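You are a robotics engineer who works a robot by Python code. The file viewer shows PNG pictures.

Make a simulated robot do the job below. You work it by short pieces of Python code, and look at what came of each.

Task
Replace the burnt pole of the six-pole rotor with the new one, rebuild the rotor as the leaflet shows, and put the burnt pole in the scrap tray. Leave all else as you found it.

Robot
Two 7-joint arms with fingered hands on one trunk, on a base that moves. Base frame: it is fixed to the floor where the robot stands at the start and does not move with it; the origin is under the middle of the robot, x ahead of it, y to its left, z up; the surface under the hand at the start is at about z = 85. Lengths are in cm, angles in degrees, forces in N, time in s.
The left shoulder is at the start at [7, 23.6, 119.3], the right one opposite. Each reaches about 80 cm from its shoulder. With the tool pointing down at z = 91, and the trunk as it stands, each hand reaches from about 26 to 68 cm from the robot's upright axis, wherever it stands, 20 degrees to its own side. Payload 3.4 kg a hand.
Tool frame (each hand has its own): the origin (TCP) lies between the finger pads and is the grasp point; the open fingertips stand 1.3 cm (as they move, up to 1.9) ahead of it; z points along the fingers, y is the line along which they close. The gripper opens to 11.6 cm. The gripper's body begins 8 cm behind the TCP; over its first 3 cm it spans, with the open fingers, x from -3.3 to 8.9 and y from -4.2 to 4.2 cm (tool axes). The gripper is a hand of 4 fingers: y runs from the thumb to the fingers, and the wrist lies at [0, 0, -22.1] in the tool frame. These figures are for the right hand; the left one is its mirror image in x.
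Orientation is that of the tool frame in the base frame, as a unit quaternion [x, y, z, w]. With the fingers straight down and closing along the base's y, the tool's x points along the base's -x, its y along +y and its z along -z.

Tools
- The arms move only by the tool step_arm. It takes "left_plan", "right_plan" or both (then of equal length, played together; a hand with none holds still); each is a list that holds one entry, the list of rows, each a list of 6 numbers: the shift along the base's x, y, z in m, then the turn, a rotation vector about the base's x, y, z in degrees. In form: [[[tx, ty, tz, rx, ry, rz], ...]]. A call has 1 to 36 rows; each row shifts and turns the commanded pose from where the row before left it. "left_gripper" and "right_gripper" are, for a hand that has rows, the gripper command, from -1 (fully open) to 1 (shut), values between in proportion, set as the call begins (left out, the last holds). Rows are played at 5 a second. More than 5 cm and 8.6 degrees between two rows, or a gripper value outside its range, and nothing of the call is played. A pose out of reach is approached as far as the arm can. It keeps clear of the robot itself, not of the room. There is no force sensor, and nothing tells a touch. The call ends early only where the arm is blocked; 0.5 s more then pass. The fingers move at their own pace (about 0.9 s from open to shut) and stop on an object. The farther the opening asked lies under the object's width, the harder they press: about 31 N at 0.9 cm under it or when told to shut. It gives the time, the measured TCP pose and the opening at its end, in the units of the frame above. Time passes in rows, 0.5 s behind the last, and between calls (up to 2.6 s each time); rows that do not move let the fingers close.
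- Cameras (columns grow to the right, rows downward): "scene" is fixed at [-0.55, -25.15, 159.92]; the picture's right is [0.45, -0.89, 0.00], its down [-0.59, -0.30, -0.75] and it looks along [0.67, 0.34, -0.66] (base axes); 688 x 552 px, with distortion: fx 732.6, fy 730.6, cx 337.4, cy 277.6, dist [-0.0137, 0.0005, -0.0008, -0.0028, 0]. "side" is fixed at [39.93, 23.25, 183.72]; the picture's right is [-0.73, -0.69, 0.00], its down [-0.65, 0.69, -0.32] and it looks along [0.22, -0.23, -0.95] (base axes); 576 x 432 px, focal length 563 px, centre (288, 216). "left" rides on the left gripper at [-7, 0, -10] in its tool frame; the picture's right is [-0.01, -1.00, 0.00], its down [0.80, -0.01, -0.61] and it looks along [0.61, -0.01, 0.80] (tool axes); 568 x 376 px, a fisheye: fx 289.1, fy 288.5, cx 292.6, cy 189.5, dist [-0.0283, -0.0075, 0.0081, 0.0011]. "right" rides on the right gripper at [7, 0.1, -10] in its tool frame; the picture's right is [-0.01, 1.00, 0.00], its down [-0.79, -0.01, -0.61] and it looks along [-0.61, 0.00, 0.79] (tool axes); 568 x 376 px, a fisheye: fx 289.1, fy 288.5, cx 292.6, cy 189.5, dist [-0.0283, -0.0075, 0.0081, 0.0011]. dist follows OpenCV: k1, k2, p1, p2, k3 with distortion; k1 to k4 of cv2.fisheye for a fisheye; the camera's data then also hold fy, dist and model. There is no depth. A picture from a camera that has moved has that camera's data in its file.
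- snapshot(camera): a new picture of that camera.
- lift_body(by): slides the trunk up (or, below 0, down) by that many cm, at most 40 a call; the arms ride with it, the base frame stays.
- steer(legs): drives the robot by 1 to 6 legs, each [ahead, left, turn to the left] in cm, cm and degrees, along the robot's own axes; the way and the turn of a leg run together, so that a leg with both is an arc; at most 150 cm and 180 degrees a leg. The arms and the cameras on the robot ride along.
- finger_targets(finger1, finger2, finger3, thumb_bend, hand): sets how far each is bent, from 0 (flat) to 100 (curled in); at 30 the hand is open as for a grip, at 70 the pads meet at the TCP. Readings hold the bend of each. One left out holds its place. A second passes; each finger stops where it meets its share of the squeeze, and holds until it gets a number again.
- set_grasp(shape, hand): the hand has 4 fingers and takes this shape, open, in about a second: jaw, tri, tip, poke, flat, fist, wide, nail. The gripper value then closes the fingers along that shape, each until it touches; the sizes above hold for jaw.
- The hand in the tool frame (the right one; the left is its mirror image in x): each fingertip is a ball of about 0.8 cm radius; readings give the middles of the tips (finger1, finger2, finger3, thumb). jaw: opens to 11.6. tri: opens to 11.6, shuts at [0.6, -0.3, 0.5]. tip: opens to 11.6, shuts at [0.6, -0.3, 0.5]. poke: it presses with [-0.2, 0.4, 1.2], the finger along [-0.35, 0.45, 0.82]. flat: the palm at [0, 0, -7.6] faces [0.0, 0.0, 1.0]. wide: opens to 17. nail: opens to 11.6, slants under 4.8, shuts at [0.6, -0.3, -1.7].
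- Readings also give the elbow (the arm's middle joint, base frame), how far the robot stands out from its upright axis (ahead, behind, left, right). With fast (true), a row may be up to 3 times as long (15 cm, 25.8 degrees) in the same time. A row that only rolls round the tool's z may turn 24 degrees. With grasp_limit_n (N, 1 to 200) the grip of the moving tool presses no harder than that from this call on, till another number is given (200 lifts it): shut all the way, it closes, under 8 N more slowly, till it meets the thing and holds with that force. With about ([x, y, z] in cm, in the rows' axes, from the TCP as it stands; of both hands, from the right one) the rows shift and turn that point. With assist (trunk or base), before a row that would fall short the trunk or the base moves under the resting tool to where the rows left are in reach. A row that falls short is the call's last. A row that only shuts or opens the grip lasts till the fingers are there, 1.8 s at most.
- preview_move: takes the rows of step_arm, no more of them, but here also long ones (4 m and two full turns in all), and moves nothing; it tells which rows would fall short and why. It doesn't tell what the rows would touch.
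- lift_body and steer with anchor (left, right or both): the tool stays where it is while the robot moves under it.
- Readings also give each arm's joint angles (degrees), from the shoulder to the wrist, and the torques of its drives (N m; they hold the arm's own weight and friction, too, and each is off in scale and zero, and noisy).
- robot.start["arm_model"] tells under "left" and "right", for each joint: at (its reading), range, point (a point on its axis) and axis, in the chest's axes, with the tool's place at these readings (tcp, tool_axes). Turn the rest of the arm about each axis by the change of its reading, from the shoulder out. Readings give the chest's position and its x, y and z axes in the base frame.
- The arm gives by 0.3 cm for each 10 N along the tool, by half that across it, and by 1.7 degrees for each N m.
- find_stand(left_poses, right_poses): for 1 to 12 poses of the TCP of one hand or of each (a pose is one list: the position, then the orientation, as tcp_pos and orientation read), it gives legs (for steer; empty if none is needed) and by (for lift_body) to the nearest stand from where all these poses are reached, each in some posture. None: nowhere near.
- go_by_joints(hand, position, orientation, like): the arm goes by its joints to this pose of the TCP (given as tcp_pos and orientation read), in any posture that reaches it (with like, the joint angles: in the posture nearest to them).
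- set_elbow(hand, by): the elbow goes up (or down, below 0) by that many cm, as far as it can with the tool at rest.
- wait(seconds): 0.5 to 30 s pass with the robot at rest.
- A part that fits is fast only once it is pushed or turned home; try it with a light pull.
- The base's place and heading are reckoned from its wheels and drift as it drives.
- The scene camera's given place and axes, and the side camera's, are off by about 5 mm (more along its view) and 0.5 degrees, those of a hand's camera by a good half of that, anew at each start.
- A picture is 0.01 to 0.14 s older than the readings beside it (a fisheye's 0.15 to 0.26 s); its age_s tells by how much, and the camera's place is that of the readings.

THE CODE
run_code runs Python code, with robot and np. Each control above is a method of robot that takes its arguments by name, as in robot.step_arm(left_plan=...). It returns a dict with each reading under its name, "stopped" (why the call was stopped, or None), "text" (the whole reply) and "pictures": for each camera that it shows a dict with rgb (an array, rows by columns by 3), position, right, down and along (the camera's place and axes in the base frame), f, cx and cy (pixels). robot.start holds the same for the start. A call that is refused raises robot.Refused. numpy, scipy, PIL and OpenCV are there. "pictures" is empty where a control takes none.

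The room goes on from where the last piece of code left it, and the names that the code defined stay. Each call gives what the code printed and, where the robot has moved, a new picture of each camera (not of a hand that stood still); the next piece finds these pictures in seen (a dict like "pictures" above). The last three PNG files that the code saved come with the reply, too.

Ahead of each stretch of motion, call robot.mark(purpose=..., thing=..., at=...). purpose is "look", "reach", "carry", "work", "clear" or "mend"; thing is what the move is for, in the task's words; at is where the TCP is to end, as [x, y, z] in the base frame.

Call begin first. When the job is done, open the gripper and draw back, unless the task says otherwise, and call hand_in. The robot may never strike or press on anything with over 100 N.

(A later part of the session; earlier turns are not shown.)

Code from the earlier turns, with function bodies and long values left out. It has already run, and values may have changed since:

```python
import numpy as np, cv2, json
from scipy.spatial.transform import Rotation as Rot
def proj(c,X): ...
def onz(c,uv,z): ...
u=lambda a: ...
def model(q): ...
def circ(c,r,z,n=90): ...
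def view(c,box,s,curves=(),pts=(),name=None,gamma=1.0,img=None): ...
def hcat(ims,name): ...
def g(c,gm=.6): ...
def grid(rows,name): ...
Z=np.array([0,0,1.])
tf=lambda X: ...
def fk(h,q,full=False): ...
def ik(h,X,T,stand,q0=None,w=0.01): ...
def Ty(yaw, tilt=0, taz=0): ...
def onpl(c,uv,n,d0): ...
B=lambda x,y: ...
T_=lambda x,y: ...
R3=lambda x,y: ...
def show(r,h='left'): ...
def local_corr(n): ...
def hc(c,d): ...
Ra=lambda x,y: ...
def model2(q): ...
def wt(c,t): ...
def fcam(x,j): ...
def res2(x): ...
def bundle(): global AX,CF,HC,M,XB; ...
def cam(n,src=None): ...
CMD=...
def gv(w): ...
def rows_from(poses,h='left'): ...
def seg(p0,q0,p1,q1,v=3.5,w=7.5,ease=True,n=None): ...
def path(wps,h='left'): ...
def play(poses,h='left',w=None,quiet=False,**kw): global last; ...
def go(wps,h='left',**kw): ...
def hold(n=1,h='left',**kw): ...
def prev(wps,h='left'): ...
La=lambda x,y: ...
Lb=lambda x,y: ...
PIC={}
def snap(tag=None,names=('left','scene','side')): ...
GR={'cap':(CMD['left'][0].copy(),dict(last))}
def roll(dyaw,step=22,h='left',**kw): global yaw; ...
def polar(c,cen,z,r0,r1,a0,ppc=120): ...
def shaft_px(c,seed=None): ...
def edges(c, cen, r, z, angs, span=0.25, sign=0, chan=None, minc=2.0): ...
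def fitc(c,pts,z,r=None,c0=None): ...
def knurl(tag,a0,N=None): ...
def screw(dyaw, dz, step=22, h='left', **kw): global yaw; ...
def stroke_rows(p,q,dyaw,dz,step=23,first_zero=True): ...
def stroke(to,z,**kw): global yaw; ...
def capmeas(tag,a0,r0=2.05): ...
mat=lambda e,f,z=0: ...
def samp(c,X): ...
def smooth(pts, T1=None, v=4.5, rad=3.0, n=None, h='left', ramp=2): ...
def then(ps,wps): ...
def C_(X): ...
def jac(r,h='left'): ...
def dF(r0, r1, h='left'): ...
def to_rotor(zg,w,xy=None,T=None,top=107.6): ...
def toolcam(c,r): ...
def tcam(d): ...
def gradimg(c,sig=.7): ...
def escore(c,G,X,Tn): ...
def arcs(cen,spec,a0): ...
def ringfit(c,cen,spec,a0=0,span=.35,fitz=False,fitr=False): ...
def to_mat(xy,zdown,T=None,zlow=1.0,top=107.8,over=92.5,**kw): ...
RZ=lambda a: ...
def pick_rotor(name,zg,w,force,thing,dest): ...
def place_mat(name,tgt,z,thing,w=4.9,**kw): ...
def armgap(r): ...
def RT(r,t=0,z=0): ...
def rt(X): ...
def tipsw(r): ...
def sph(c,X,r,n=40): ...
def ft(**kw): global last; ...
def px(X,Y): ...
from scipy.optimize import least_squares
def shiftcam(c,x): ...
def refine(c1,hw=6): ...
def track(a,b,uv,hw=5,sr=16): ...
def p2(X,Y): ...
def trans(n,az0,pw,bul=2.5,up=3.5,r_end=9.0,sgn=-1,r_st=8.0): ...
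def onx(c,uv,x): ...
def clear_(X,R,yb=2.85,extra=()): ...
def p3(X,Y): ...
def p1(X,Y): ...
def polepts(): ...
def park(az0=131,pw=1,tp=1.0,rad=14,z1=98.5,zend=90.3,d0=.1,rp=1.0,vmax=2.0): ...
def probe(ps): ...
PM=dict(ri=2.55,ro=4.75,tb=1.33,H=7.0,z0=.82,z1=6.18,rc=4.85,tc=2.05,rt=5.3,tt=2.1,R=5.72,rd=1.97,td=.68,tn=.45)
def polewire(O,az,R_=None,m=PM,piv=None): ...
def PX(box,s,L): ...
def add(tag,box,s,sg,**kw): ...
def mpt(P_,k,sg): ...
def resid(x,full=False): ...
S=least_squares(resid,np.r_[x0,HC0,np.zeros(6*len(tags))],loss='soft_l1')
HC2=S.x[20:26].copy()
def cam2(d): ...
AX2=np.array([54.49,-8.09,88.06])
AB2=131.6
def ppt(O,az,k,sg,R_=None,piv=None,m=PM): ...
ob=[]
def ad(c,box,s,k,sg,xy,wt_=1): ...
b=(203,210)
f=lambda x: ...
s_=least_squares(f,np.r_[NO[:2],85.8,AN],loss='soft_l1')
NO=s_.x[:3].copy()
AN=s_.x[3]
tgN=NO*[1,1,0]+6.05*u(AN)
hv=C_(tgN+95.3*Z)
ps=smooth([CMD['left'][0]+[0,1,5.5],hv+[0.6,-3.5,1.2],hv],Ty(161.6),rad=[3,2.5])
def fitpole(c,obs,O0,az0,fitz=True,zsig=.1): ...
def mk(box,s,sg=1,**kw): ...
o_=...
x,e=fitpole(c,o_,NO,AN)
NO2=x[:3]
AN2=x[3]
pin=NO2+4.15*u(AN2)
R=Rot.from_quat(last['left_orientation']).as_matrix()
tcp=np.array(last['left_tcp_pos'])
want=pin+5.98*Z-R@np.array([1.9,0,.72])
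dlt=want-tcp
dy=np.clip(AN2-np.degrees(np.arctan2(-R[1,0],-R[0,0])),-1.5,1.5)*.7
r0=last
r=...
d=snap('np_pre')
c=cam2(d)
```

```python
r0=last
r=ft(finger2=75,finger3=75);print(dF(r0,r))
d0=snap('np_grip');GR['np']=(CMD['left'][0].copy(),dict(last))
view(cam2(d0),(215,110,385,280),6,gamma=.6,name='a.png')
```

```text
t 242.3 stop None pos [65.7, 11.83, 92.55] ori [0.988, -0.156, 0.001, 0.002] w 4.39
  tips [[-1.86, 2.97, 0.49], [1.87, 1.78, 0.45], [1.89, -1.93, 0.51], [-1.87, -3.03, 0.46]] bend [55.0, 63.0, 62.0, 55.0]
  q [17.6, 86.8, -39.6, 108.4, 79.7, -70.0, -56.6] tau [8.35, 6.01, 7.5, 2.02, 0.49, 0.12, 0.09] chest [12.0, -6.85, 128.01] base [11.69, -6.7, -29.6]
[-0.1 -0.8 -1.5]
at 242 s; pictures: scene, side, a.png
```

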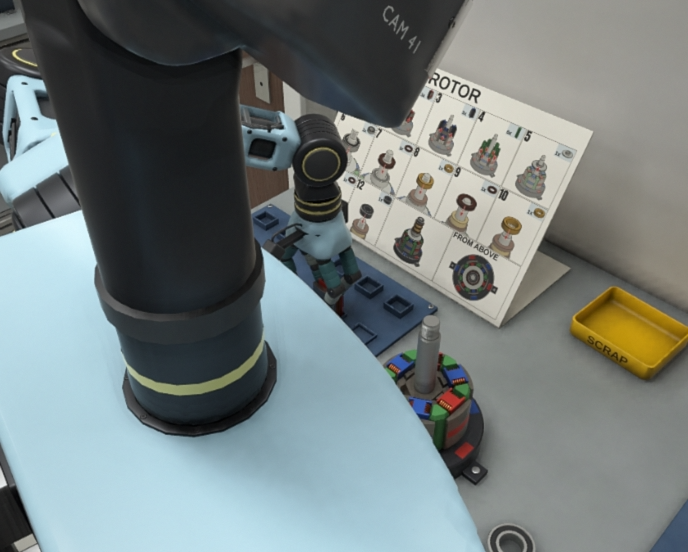

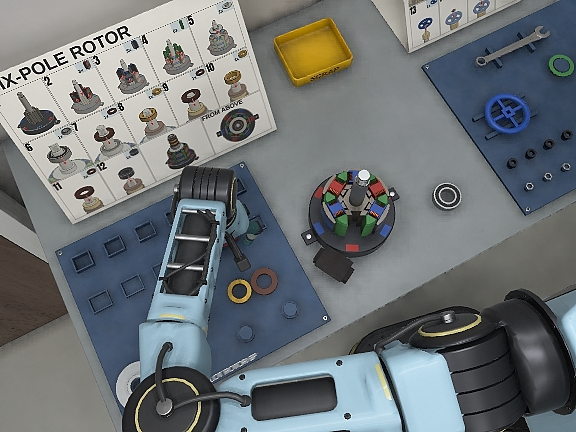

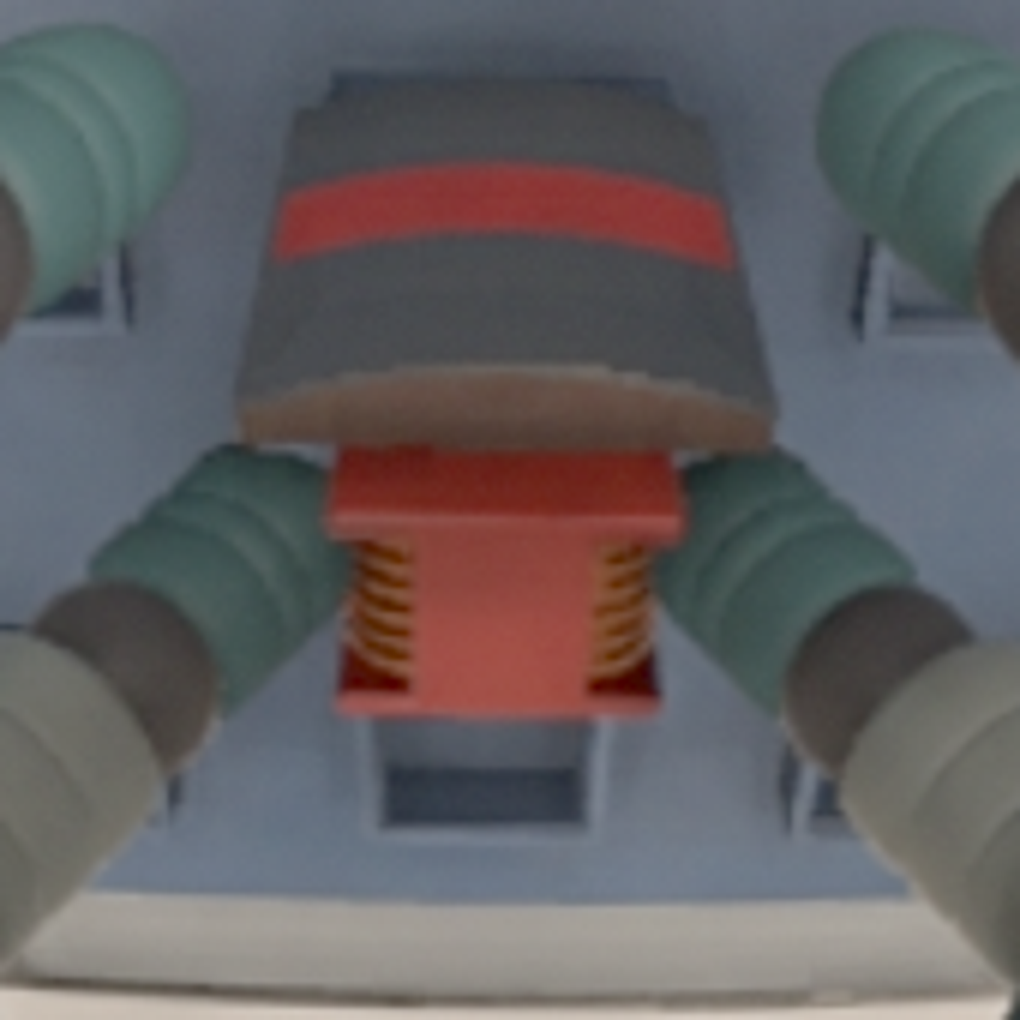

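```python
robot.mark(purpose='carry',thing='new pole',at=list((AX2*[1,1,0]+6.05*u(AB2)+97.3*Z).round(1)))
r0=last
r=go([(CMD['left'][0]+2.0*Z,None,dict(n=4,ease=True))]);print(dF(r0,r))
d=snap('np_up')
hcat([view(cam2(x),(225,110,375,245),5.3,gamma=.6) for x in(PIC['np_grip'],d)],'a.png')
hcat([view(cam('scene',x),(300,250,370,325),10,gamma=.6) for x in(PIC['np_grip'],d)],'b.png')
```

```text
#114 cmd [65.7  11.85 94.08] err [ 0.11 -0.14  0.34] [-0.34  0.05 -0.  ]
t 243.5 stop None pos [65.81, 11.71, 94.42] ori [0.988, -0.157, 0.0, 0.003] w 4.39
  tips [[-1.86, 2.97, 0.49], [1.87, 1.78, 0.45], [1.89, -1.93, 0.51], [-1.87, -3.03, 0.46]] bend [55.0, 63.0, 62.0, 55.0]
  q [18.6, 88.9, -38.4, 110.1, 82.1, -71.6, -56.6] tau [10.06, 7.65, 9.15, 1.41, 0.39, -0.03, 0.05] chest [12.08, -6.8, 127.99] base [11.69, -6.7, -29.6]
[0.3 1.2 5.9]
at 244 s; pictures: scene, left, side, a.png, b.png
```

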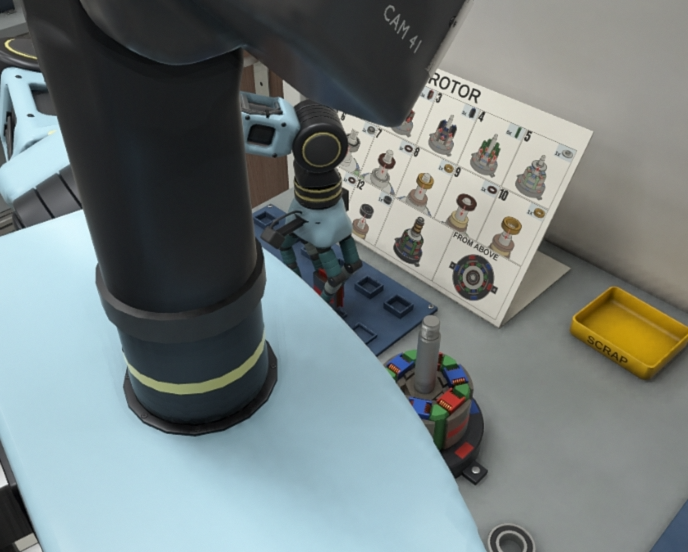

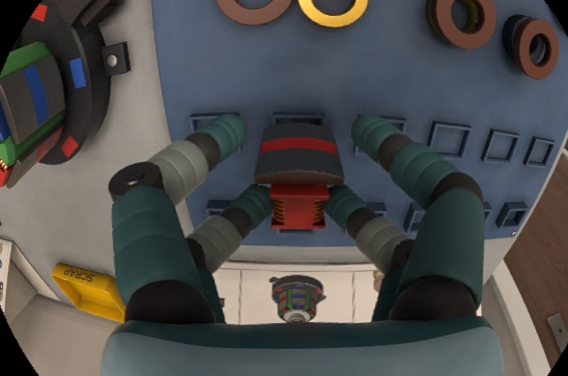

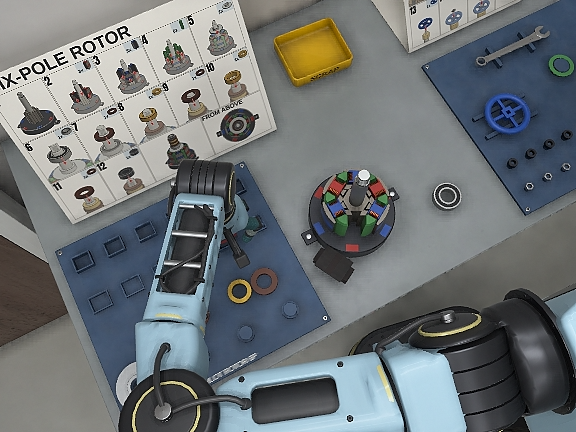

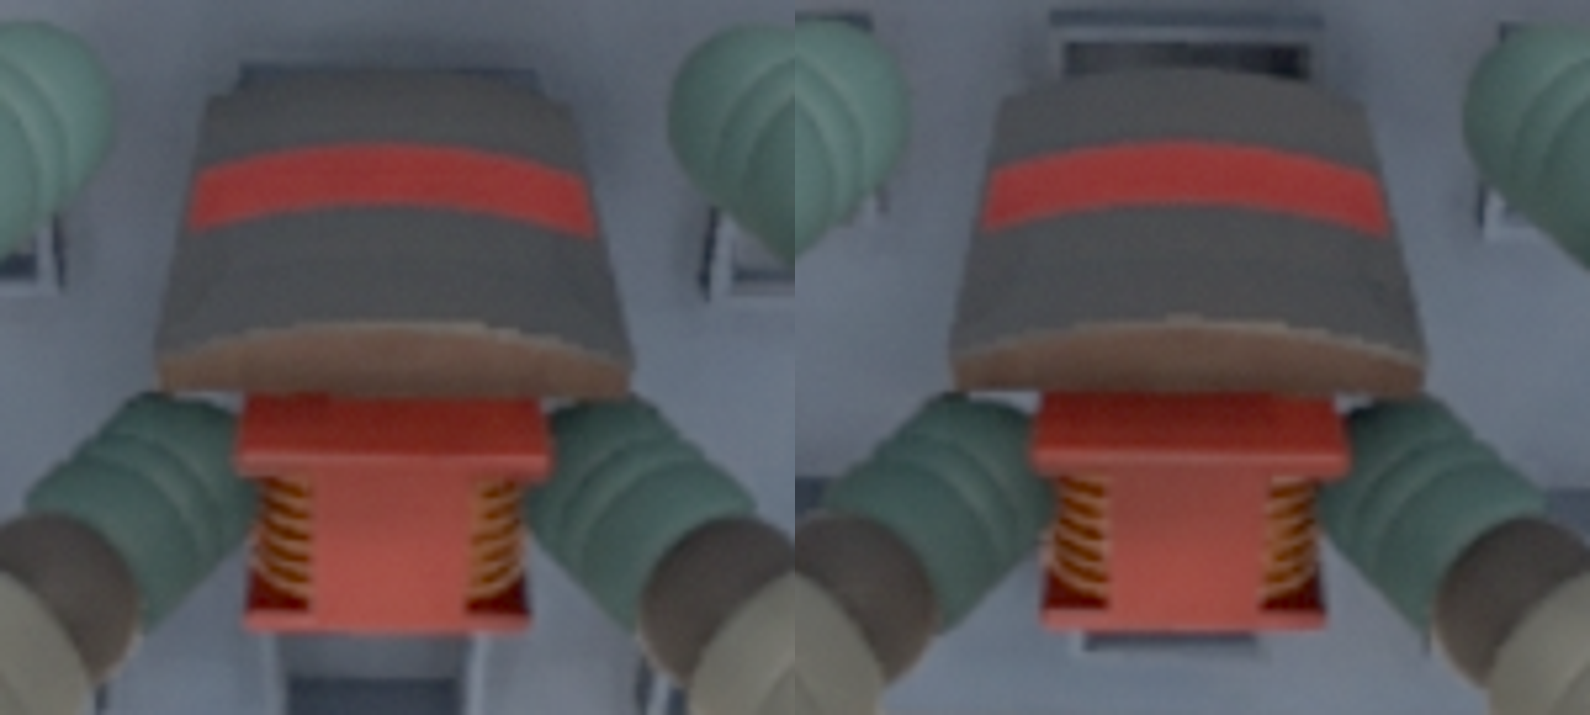

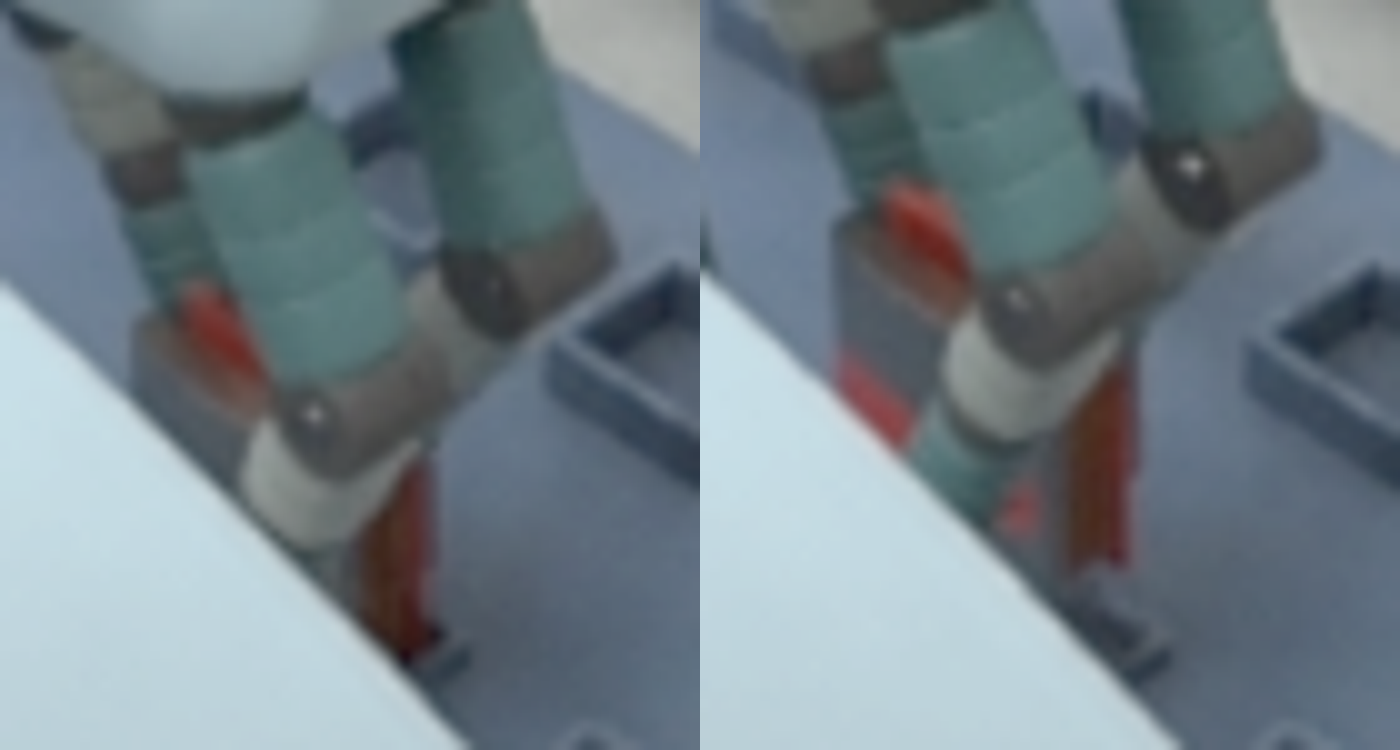

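```python
e2r,e2t=u(AB2),u(AB2+90)
def RT2(r,t=0,z=0): return AX2*[1,1,0]+r*e2r+t*e2t+z*Z
def rt2(X): d=np.asarray(X)-AX2*[1,1,0];return np.stack([d@e2r,d@e2t,d[...,2]],-1)
OFF=np.array([0.08,-0.08,0.36])
cy=lambda Q:np.degrees(np.arctan2(-Q.as_matrix()[1,0],-Q.as_matrix()[0,0]))
print(cy(CMD['left'][1]))
Tn=Ty(cy(CMD['left'][1])-(161.85-AB2))
p=CMD['left'][0]
ps=smooth([p+[-1,-1,4.5],C_(np.array([58.2,4.2,102.6])),C_(RT2(6.9,-2.8,102.7)),C_(RT2(6.35,0,102.2))],Tn,v=2.8,rad=[3,4,1.5],ramp=3)
print(np.round([rt2(x[0]+OFF) for x in ps],1))
t=robot.preview_move(left_plan=[rows_from(ps+[(ps[-1][0]-5*Z,ps[-1][1])],'left')])['text'];print(t);assert t.startswith('every')
r=play(ps);print(rt2(np.array(r['left_tcp_pos'])).round(2))
d=snap('np_over');c=cam2(d)
view(c,(205,70,395,260),5.6,gamma=.55,name='a.png')
view(cam('scene',d),(365,290,485,430),7,gamma=.6,name='b.png')
```

```text
161.944798419547
[[  7.3 -21.4  95. ]
 [  7.3 -21.1  96.2]
 [  7.3 -20.2  97.9]
 [  7.2 -18.3  99.6]
 [  7.  -16.  100.6]
 [  6.9 -13.7 101.5]
 [  6.8 -11.2 102.2]
 [  6.8  -8.8 102.5]
 [  6.8  -6.2 102.7]
 [  6.9  -3.7 102.7]
 [  6.7  -1.8 102.5]
 [  6.5  -0.6 102.3]
 [  6.4   0.  102.2]]
every row is in reach
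left fingertips at the last pose, as now bent (base frame): [[46.8, -3.8, 96.8], [50.2, -5.9, 96.8], [53.0, -3.4, 96.7], [51.2, 0.1, 96.7]]
#115 cmd [ 50.19  -3.26 101.84] err [ 0.02 -0.1   0.47] [-0.06  0.15 -0.21]
t 246.6 stop None pos [50.21, -3.36, 102.31] ori [0.912, -0.411, -0.001, 0.001] w 4.39
  tips [[-1.86, 2.97, 0.49], [1.87, 1.78, 0.45], [1.89, -1.93, 0.51], [-1.87, -3.03, 0.46]] bend [55.0, 63.0, 62.0, 55.0]
  q [32.6, 65.0, -39.1, 141.0, 73.6, -103.5, -44.9] tau [9.58, 2.37, 7.13, 3.3, 0.44, 0.21, 0.03] chest [11.95, -6.96, 128.23] base [11.69, -6.7, -29.6]
[6.3800e+00 6.0000e-02 1.0231e+02]
at 247 s; pictures: scene, left, side, a.png, b.png
```

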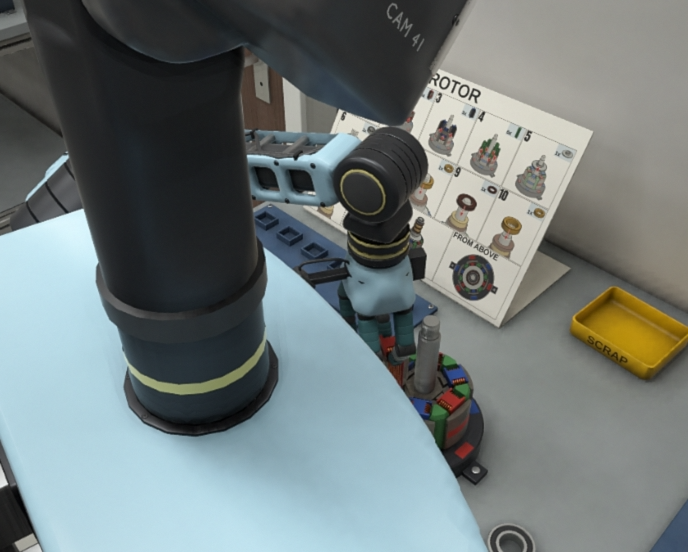

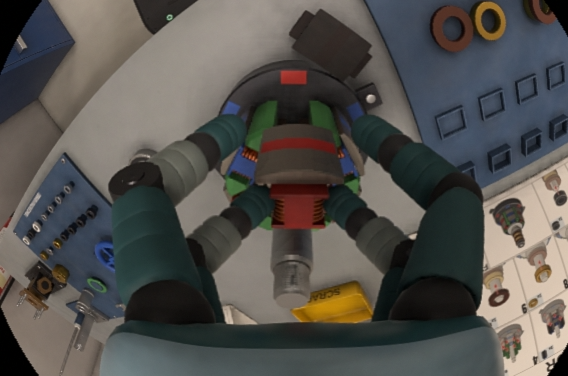

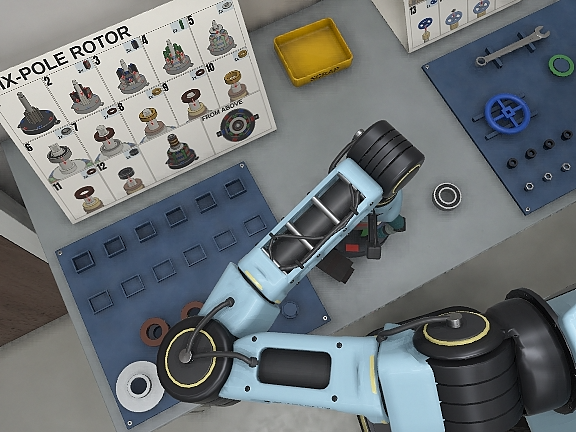

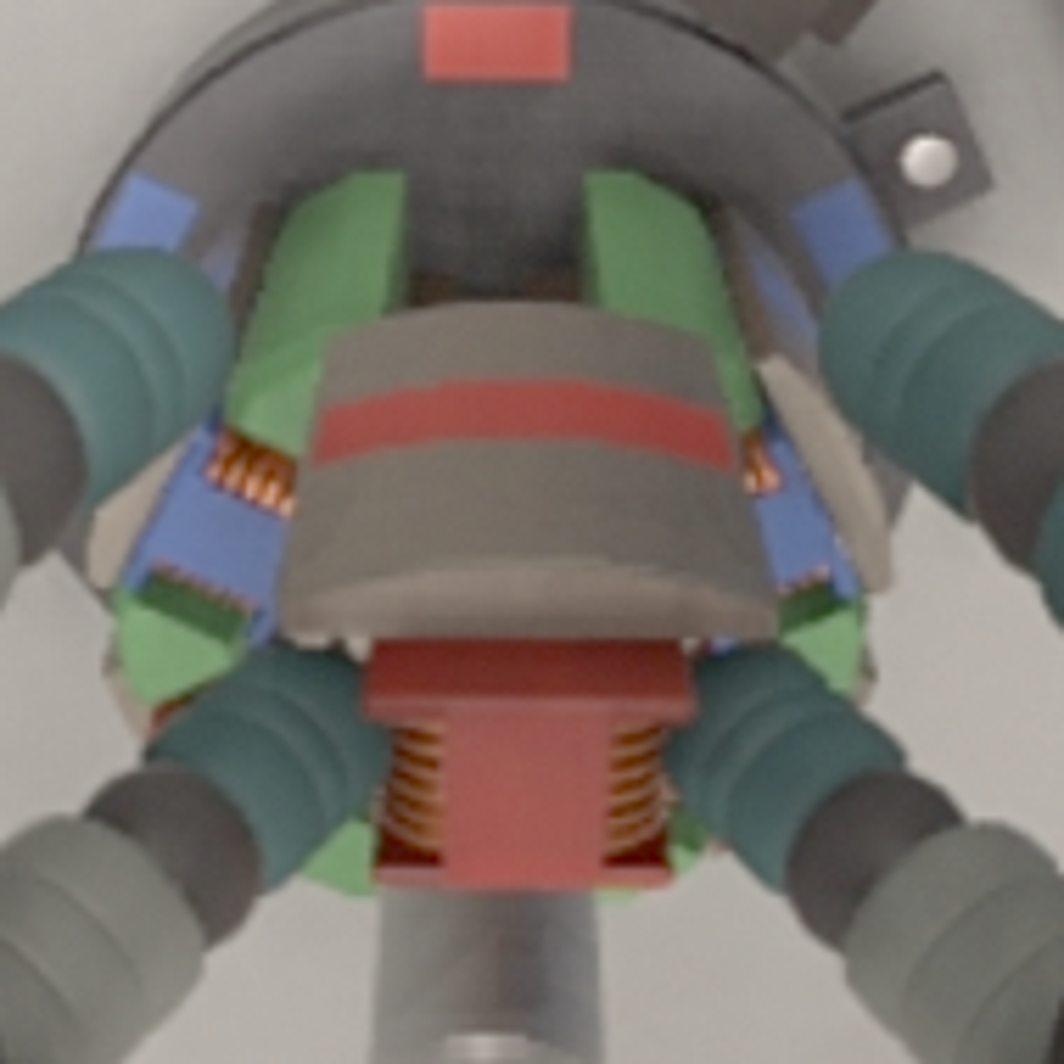

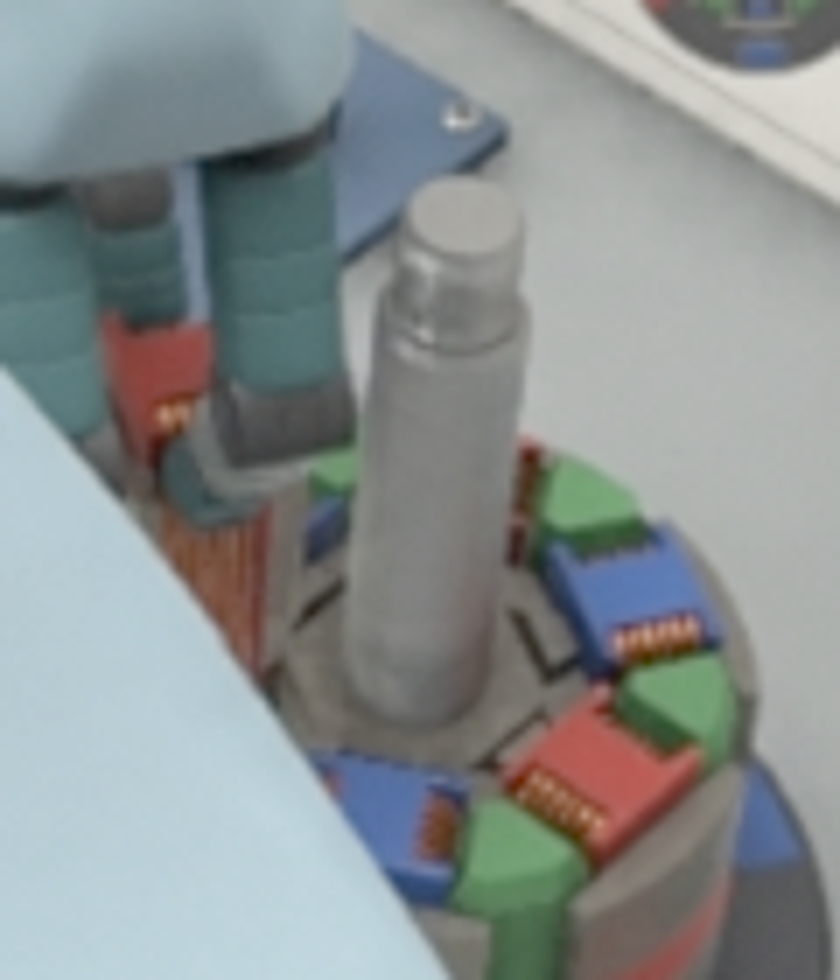

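```python
def mark(k,r_,sg): a=AB2+60*k;return AX2+r_*u(a)+sg*1.12*u(a+90)+.03*Z
view(c,(215,225,375,330),6.5,gamma=.6,name='a.png',curves=[circ(AX2,.86,104.87),circ(AX2,1.05,104.68),circ(AX2,1.25,102.9)])
def rotorwire():
    C=[np.array([mark(k,6.1,1),mark(k,7.37,1),mark(k,7.37,-1),mark(k,6.1,-1),mark(k,6.1,1)]) for k in(0,1,-1)]
    for k in(1,-1):
        w=polewire(AX2,AB2+60*k);C+=[w[1],w[3]]
    return C
o_=mk((205,70),5.6,sb=[(329,332),(711,337)],st=[(275,602),(779,606)],ch=[(283,636),(772,640)],bo=[(363,700),(696,703)],bi=[(373,886),(673,888)])
def fitpole6(c,obs,O0,az0,zsig=.06,tsig=2):
    piv=O0+4.15*u(az0)+6.2*Z
    def T_(x): return Rot.from_rotvec(np.radians(x[3]*u(az0)+x[4]*u(az0+90)+x[5]*Z)).as_matrix()
    def f(x):
        return np.r_[np.concatenate([proj(c,ppt(O0,az0,k,sg,T_(x),piv)+x[:3])[0]-uv for k,sg,uv in obs])/.4,x[2]/zsig,x[3:5]/tsig]
    s=least_squares(f,np.zeros(6),loss='soft_l1');x=s.x
    return (lambda p:piv+x[:3]+T_(x)@(O0+p[0]*u(az0)+p[1]*u(az0+90)+p[2]*Z-piv)),x,s.fun
O0=RT2(.3,0,last['left_tcp_pos'][2]-6.66)
Pw,x,e=fitpole6(c,o_,O0,AB2);print(x.round(2),np.abs(e).mean().round(2))
for nm,p_ in[('bottom in',(2.8,0,0)),('bottom out',(4.92,0,0)),('top in',(2.8,0,6.88)),('top out',(4.92,0,6.88))]:print(nm,rt2(Pw(p_)).round(2))
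view(c,(205,60,395,260),5.4,gamma=.55,name='b.png',curves=rotorwire())
# the same fit on the picture in the socket, where the pole was known to be upright
cg=cam2(PIC['np_grip']);og=mk((215,110),6,sb=[(297,110),(707,118)],st=[(235,406),(778,413)],ch=[(243,443),(770,449)],bo=[(326,514),(685,518)],bi=[(337,713),(661,716)])
_,xg,eg=fitpole6(cg,og,NO2,AN2);print('socket',xg.round(2))
```

```text
[ 0.05  0.14 -0.03  0.27  0.02 -0.15] 0.57
bottom in [ 3.170e+00 -9.000e-02  9.562e+01]
bottom out [ 5.29 -0.1  95.62]
top in [  3.17  -0.13 102.5 ]
top out [  5.29  -0.13 102.5 ]
socket [ 0.1   0.14 -0.03 -0.08 -0.58 -0.04]
at 247 s; pictures: a.png, b.png
```

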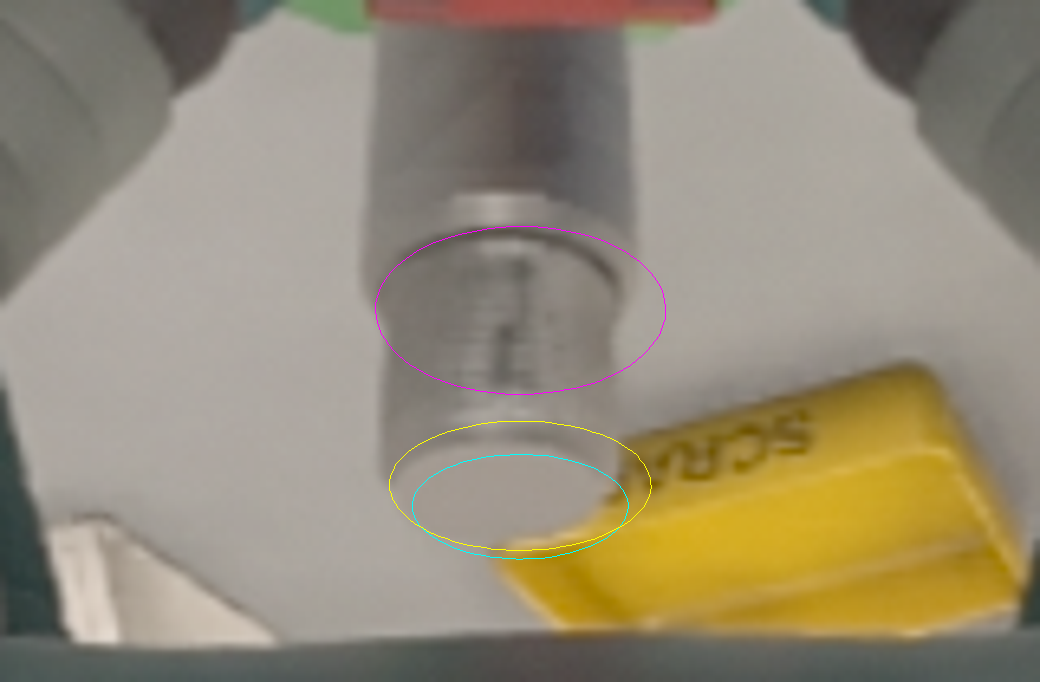

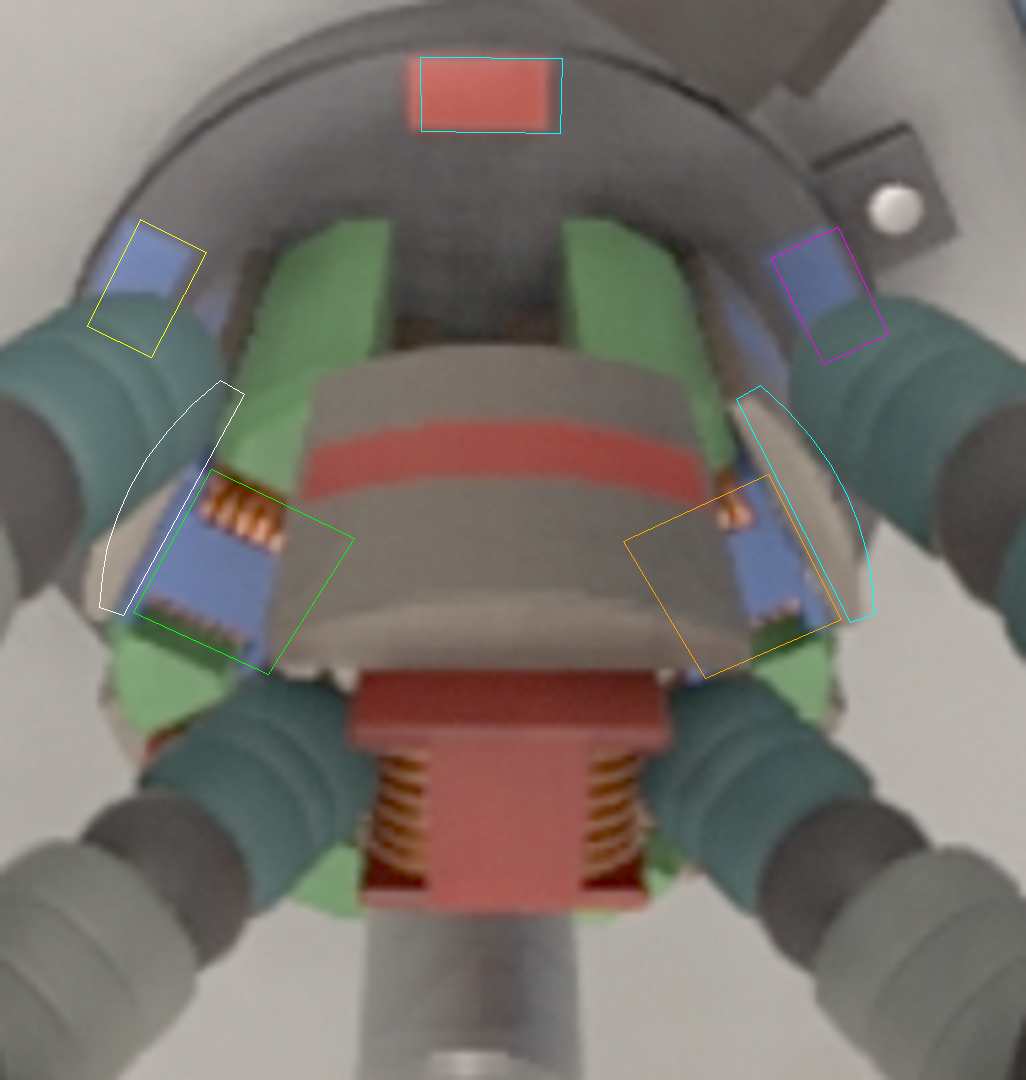

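```python
r0=last;p=CMD['left'][0].copy();q=CMD['left'][1]
p1_=p+0.28*e2t-0.2*e2r
r=play([(p1_-.2*Z,q),(p1_-.7*Z,q),(p1_-1.2*Z,q),(p1_-1.65*Z,q),(p1_-1.95*Z,q)]);print(dF(r0,r),rt2(np.array(r['left_tcp_pos'])).round(2))
d=snap('np_in1');c=cam2(d)
view(c,(205,60,395,260),5.4,gamma=.55,name='b.png',curves=rotorwire())
hcat([view(cam('scene',x),(375,330,455,420),9,gamma=.6) for x in(PIC['np_over'],d)],'a.png')
```

```text
#116 cmd [50.12 -3.6  99.89] err [ 0.06 -0.04  0.49] [-0.16  0.2  -0.21]
t 248.0 stop None pos [50.18, -3.64, 100.38] ori [0.912, -0.411, -0.001, 0.002] w 4.39
  tips [[-1.86, 2.97, 0.49], [1.87, 1.78, 0.45], [1.89, -1.93, 0.51], [-1.87, -3.03, 0.46]] bend [55.0, 63.0, 62.0, 55.0]
  q [30.6, 64.0, -41.9, 139.8, 69.2, -101.3, -45.4] tau [9.34, 3.33, 6.79, 3.89, 0.29, 0.35, 0.06] chest [11.96, -6.95, 128.23] base [11.69, -6.7, -29.6]
[ 0.5 -0.2 -1.3] [  6.19   0.27 100.38]
at 248 s; pictures: scene, left, side, b.png, a.png
```

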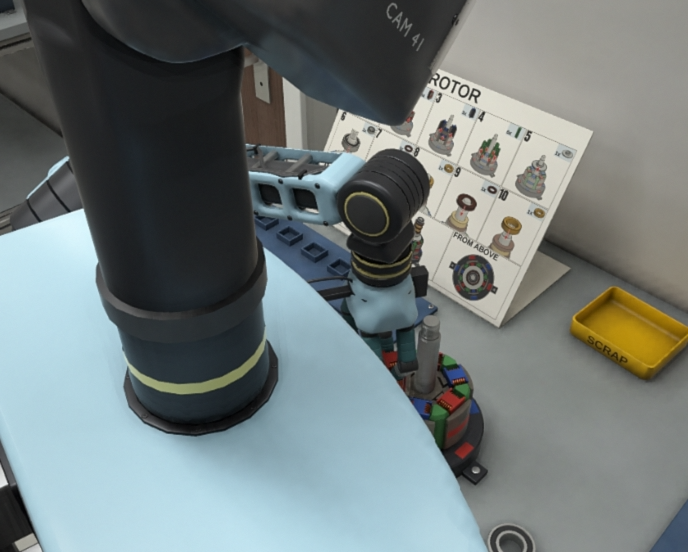

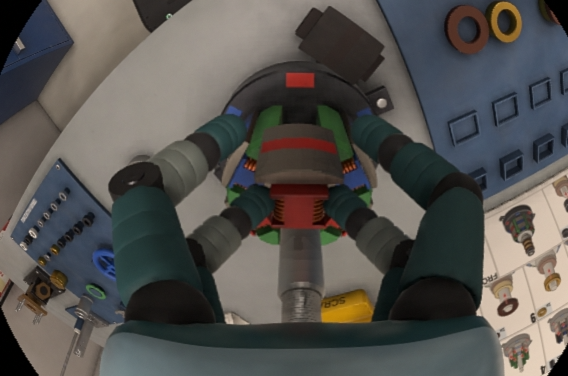

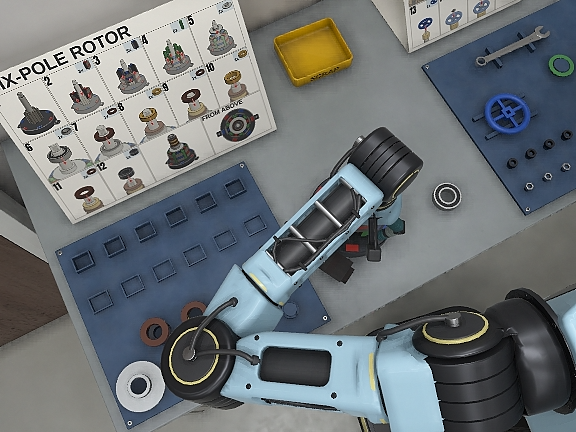

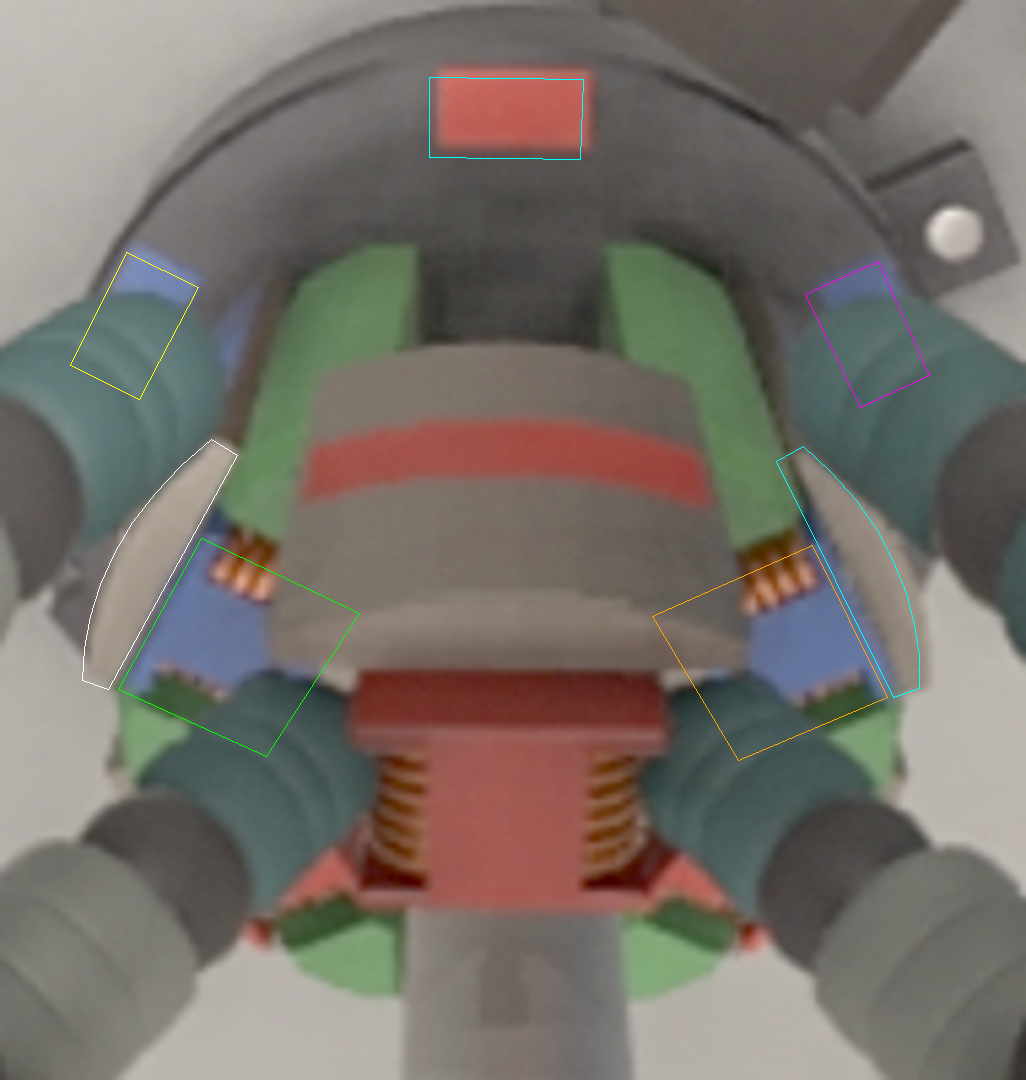

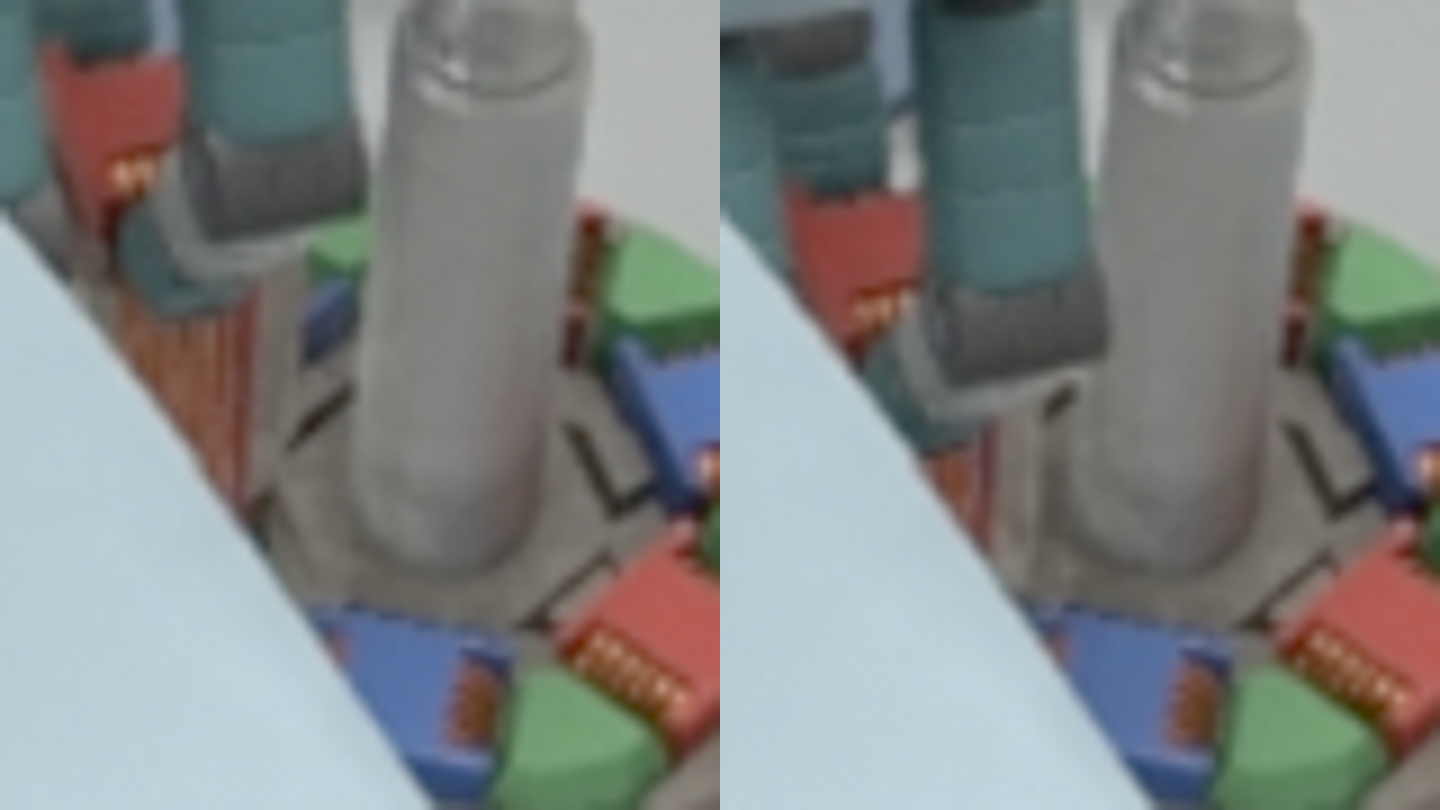

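```python
def refcam(c,obs):
    X=np.array([o[0] for o in obs]);U=np.array([o[1] for o in obs])
    s=least_squares(lambda x:np.r_[((proj(shiftcam(c,x),X)-U)/.5).ravel(),x[:3]/.15,np.degrees(x[3:])/.2],np.zeros(6),loss='soft_l1')
    print('cam corr',s.x[:3].round(2),np.degrees(s.x[3:]).round(2),np.abs(s.fun[:-6]*.5).mean().round(2));return shiftcam(c,s.x)
b=(205,60);P_=lambda x,y:np.array(PX(b,5.4,[(x,y)])[0])
obs=[(mark(0,7.37,1),P_(437,68)),(mark(0,7.37,-1),P_(593,70)),(mark(0,6.1,1),P_(438,149)),(mark(0,6.1,-1),P_(591,151)),
     (mark(1,7.37,-1),P_(134,243)),(mark(1,6.1,-1),P_(205,278)),(mark(-1,7.37,1),P_(888,254)),(mark(-1,6.1,1),P_(814,286)),
     (ppt(AX2,AB2+60,'st',1),P_(90,676)),(ppt(AX2,AB2-60,'st',-1),P_(930,684)),(ppt(AX2,AB2+60,'ch',-1),P_(243,448)),(ppt(AX2,AB2-60,'ch',1),P_(789,453))]
cr=refcam(c,obs)
o_=mk(b,5.4,sb=[(318,375),(690,381)],st=[(265,634),(752,639)],ch=[(273,667),(745,671)],bo=[(350,729),(671,733)],bi=[(358,907),(648,910)])
Pw,x,e=fitpole6(cr,o_,RT2(.1,0,last['left_tcp_pos'][2]-6.66),AB2);print(x.round(2),np.abs(e).mean().round(2))
for nm,p_ in[('bottom in',(2.8,0,0)),('bottom out',(4.92,0,0)),('top in',(2.8,0,6.88)),('top out',(4.92,0,6.88))]:print(nm,rt2(Pw(p_)).round(2).tolist())
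print('wedge feet',rt2(onz(cr,P_(417,246),88.06)).round(2),rt2(onz(cr,P_(606,244),88.06)).round(2))
print('shaft',[rt2(onz(cr,P_(x_,1000),100)).round(2) for x_ in(405,628)])
view(cr,(205,60,395,260),5.4,gamma=.55,name='b.png',curves=rotorwire()+polewire(RT2(0,0,last['left_tcp_pos'][2]-6.66),AB2)[1:4])
```

```text
cam corr [ 0.01 -0.14 -0.09] [-0.17 -0.03 -0.03] 0.16
[-0.13 -0.12 -0.14  0.1   0.47 -0.22] 0.81
bottom in [2.85, 0.2, 93.59]
bottom out [4.97, 0.19, 93.57]
top in [2.9, 0.18, 100.47]
top out [5.02, 0.18, 100.45]
wedge feet [ 4.52  1.44 88.06] [ 4.59 -1.42 88.06]
shaft [array([  1.19,   1.15, 100.  ]), array([  1.22,  -1.09, 100.  ])]
at 248 s; pictures: b.png
```

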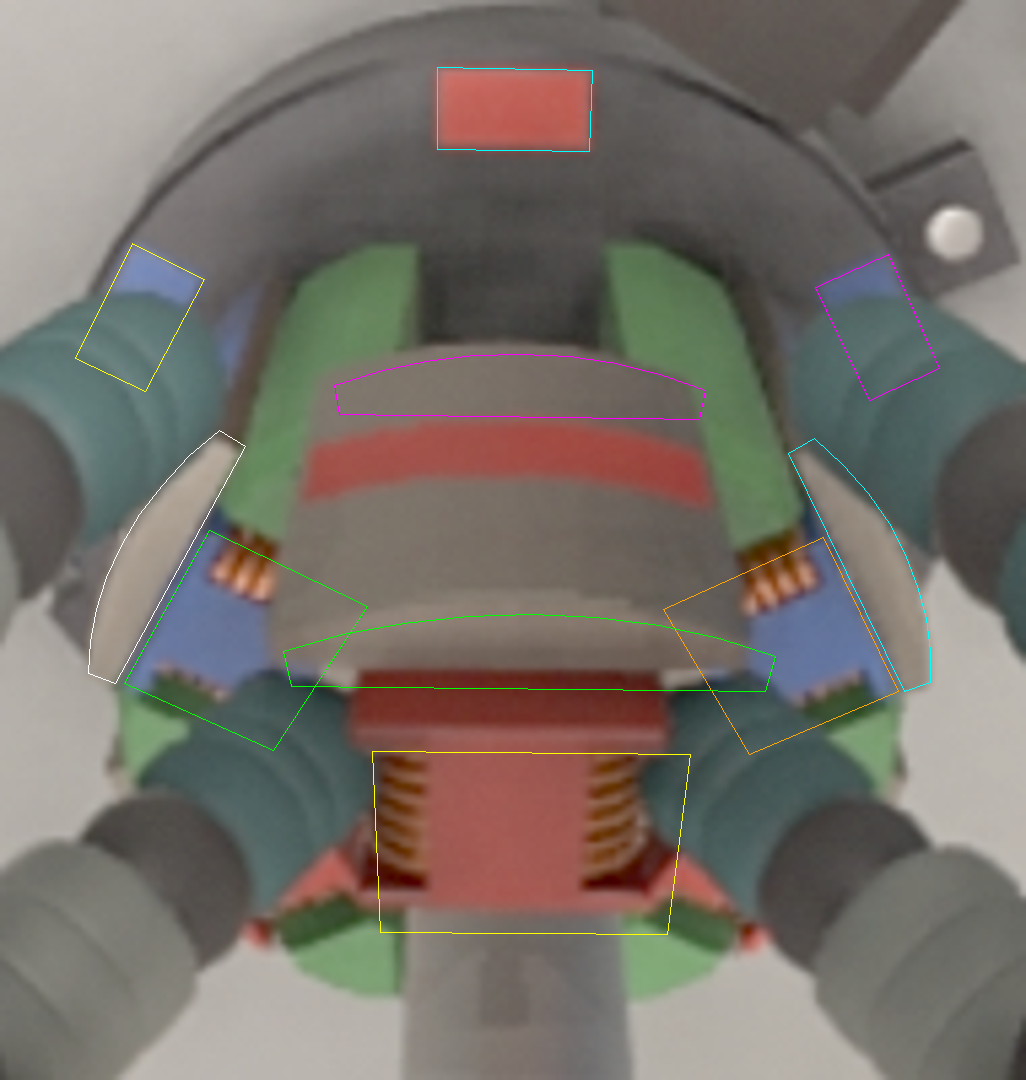

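```python
r0=last;p=CMD['left'][0].copy();q=CMD['left'][1]
p1_=p-0.17*e2t-0.06*e2r
r=play([(p1_-.1*Z,q),(p1_-.35*Z,q),(p1_-.7*Z,q),(p1_-1.0*Z,q)]);print(dF(r0,r),rt2(np.array(r['left_tcp_pos'])).round(2))
d=snap('np_in2');c=cam2(d)
view(c,(205,60,395,260),5.4,gamma=.55,name='b.png',curves=rotorwire())
hcat([view(cam('scene',x),(375,330,455,420),9,gamma=.6) for x in(PIC['np_in1'],d)],'a.png')
for uv in[(278,202),(320,202),(262,152),(336,152),(264,130),(333,131)]:print(track(PIC['np_in1']['left']['rgb'],d['left']['rgb'],uv,hw=5,sr=8)[0]-uv)
```

```text
#117 cmd [50.28 -3.53 98.89] err [ 0.07 -0.15  0.45] [-0.16  0.2  -0.21]
t 249.2 stop None pos [50.35, -3.68, 99.34] ori [0.912, -0.411, -0.001, 0.002] w 4.39
  tips [[-1.86, 2.97, 0.49], [1.87, 1.78, 0.45], [1.89, -1.93, 0.51], [-1.87, -3.03, 0.46]] bend [55.0, 63.0, 62.0, 55.0]
  q [29.5, 64.4, -42.6, 139.1, 67.7, -99.8, -46.3] tau [9.51, 2.92, 6.46, 3.44, 0.23, 0.14, 0.15] chest [11.96, -6.95, 128.23] base [11.69, -6.7, -29.6]
[ 0.1  0.6 -0.5] [ 6.05  0.17 99.34]
[-0.25  0.  ]
[-0.25  0.  ]
[0. 0.]
[-0.25  0.  ]
[-1.    0.25]
[-0.5   0.25]
at 249 s; pictures: scene, left, side, b.png, a.png
```

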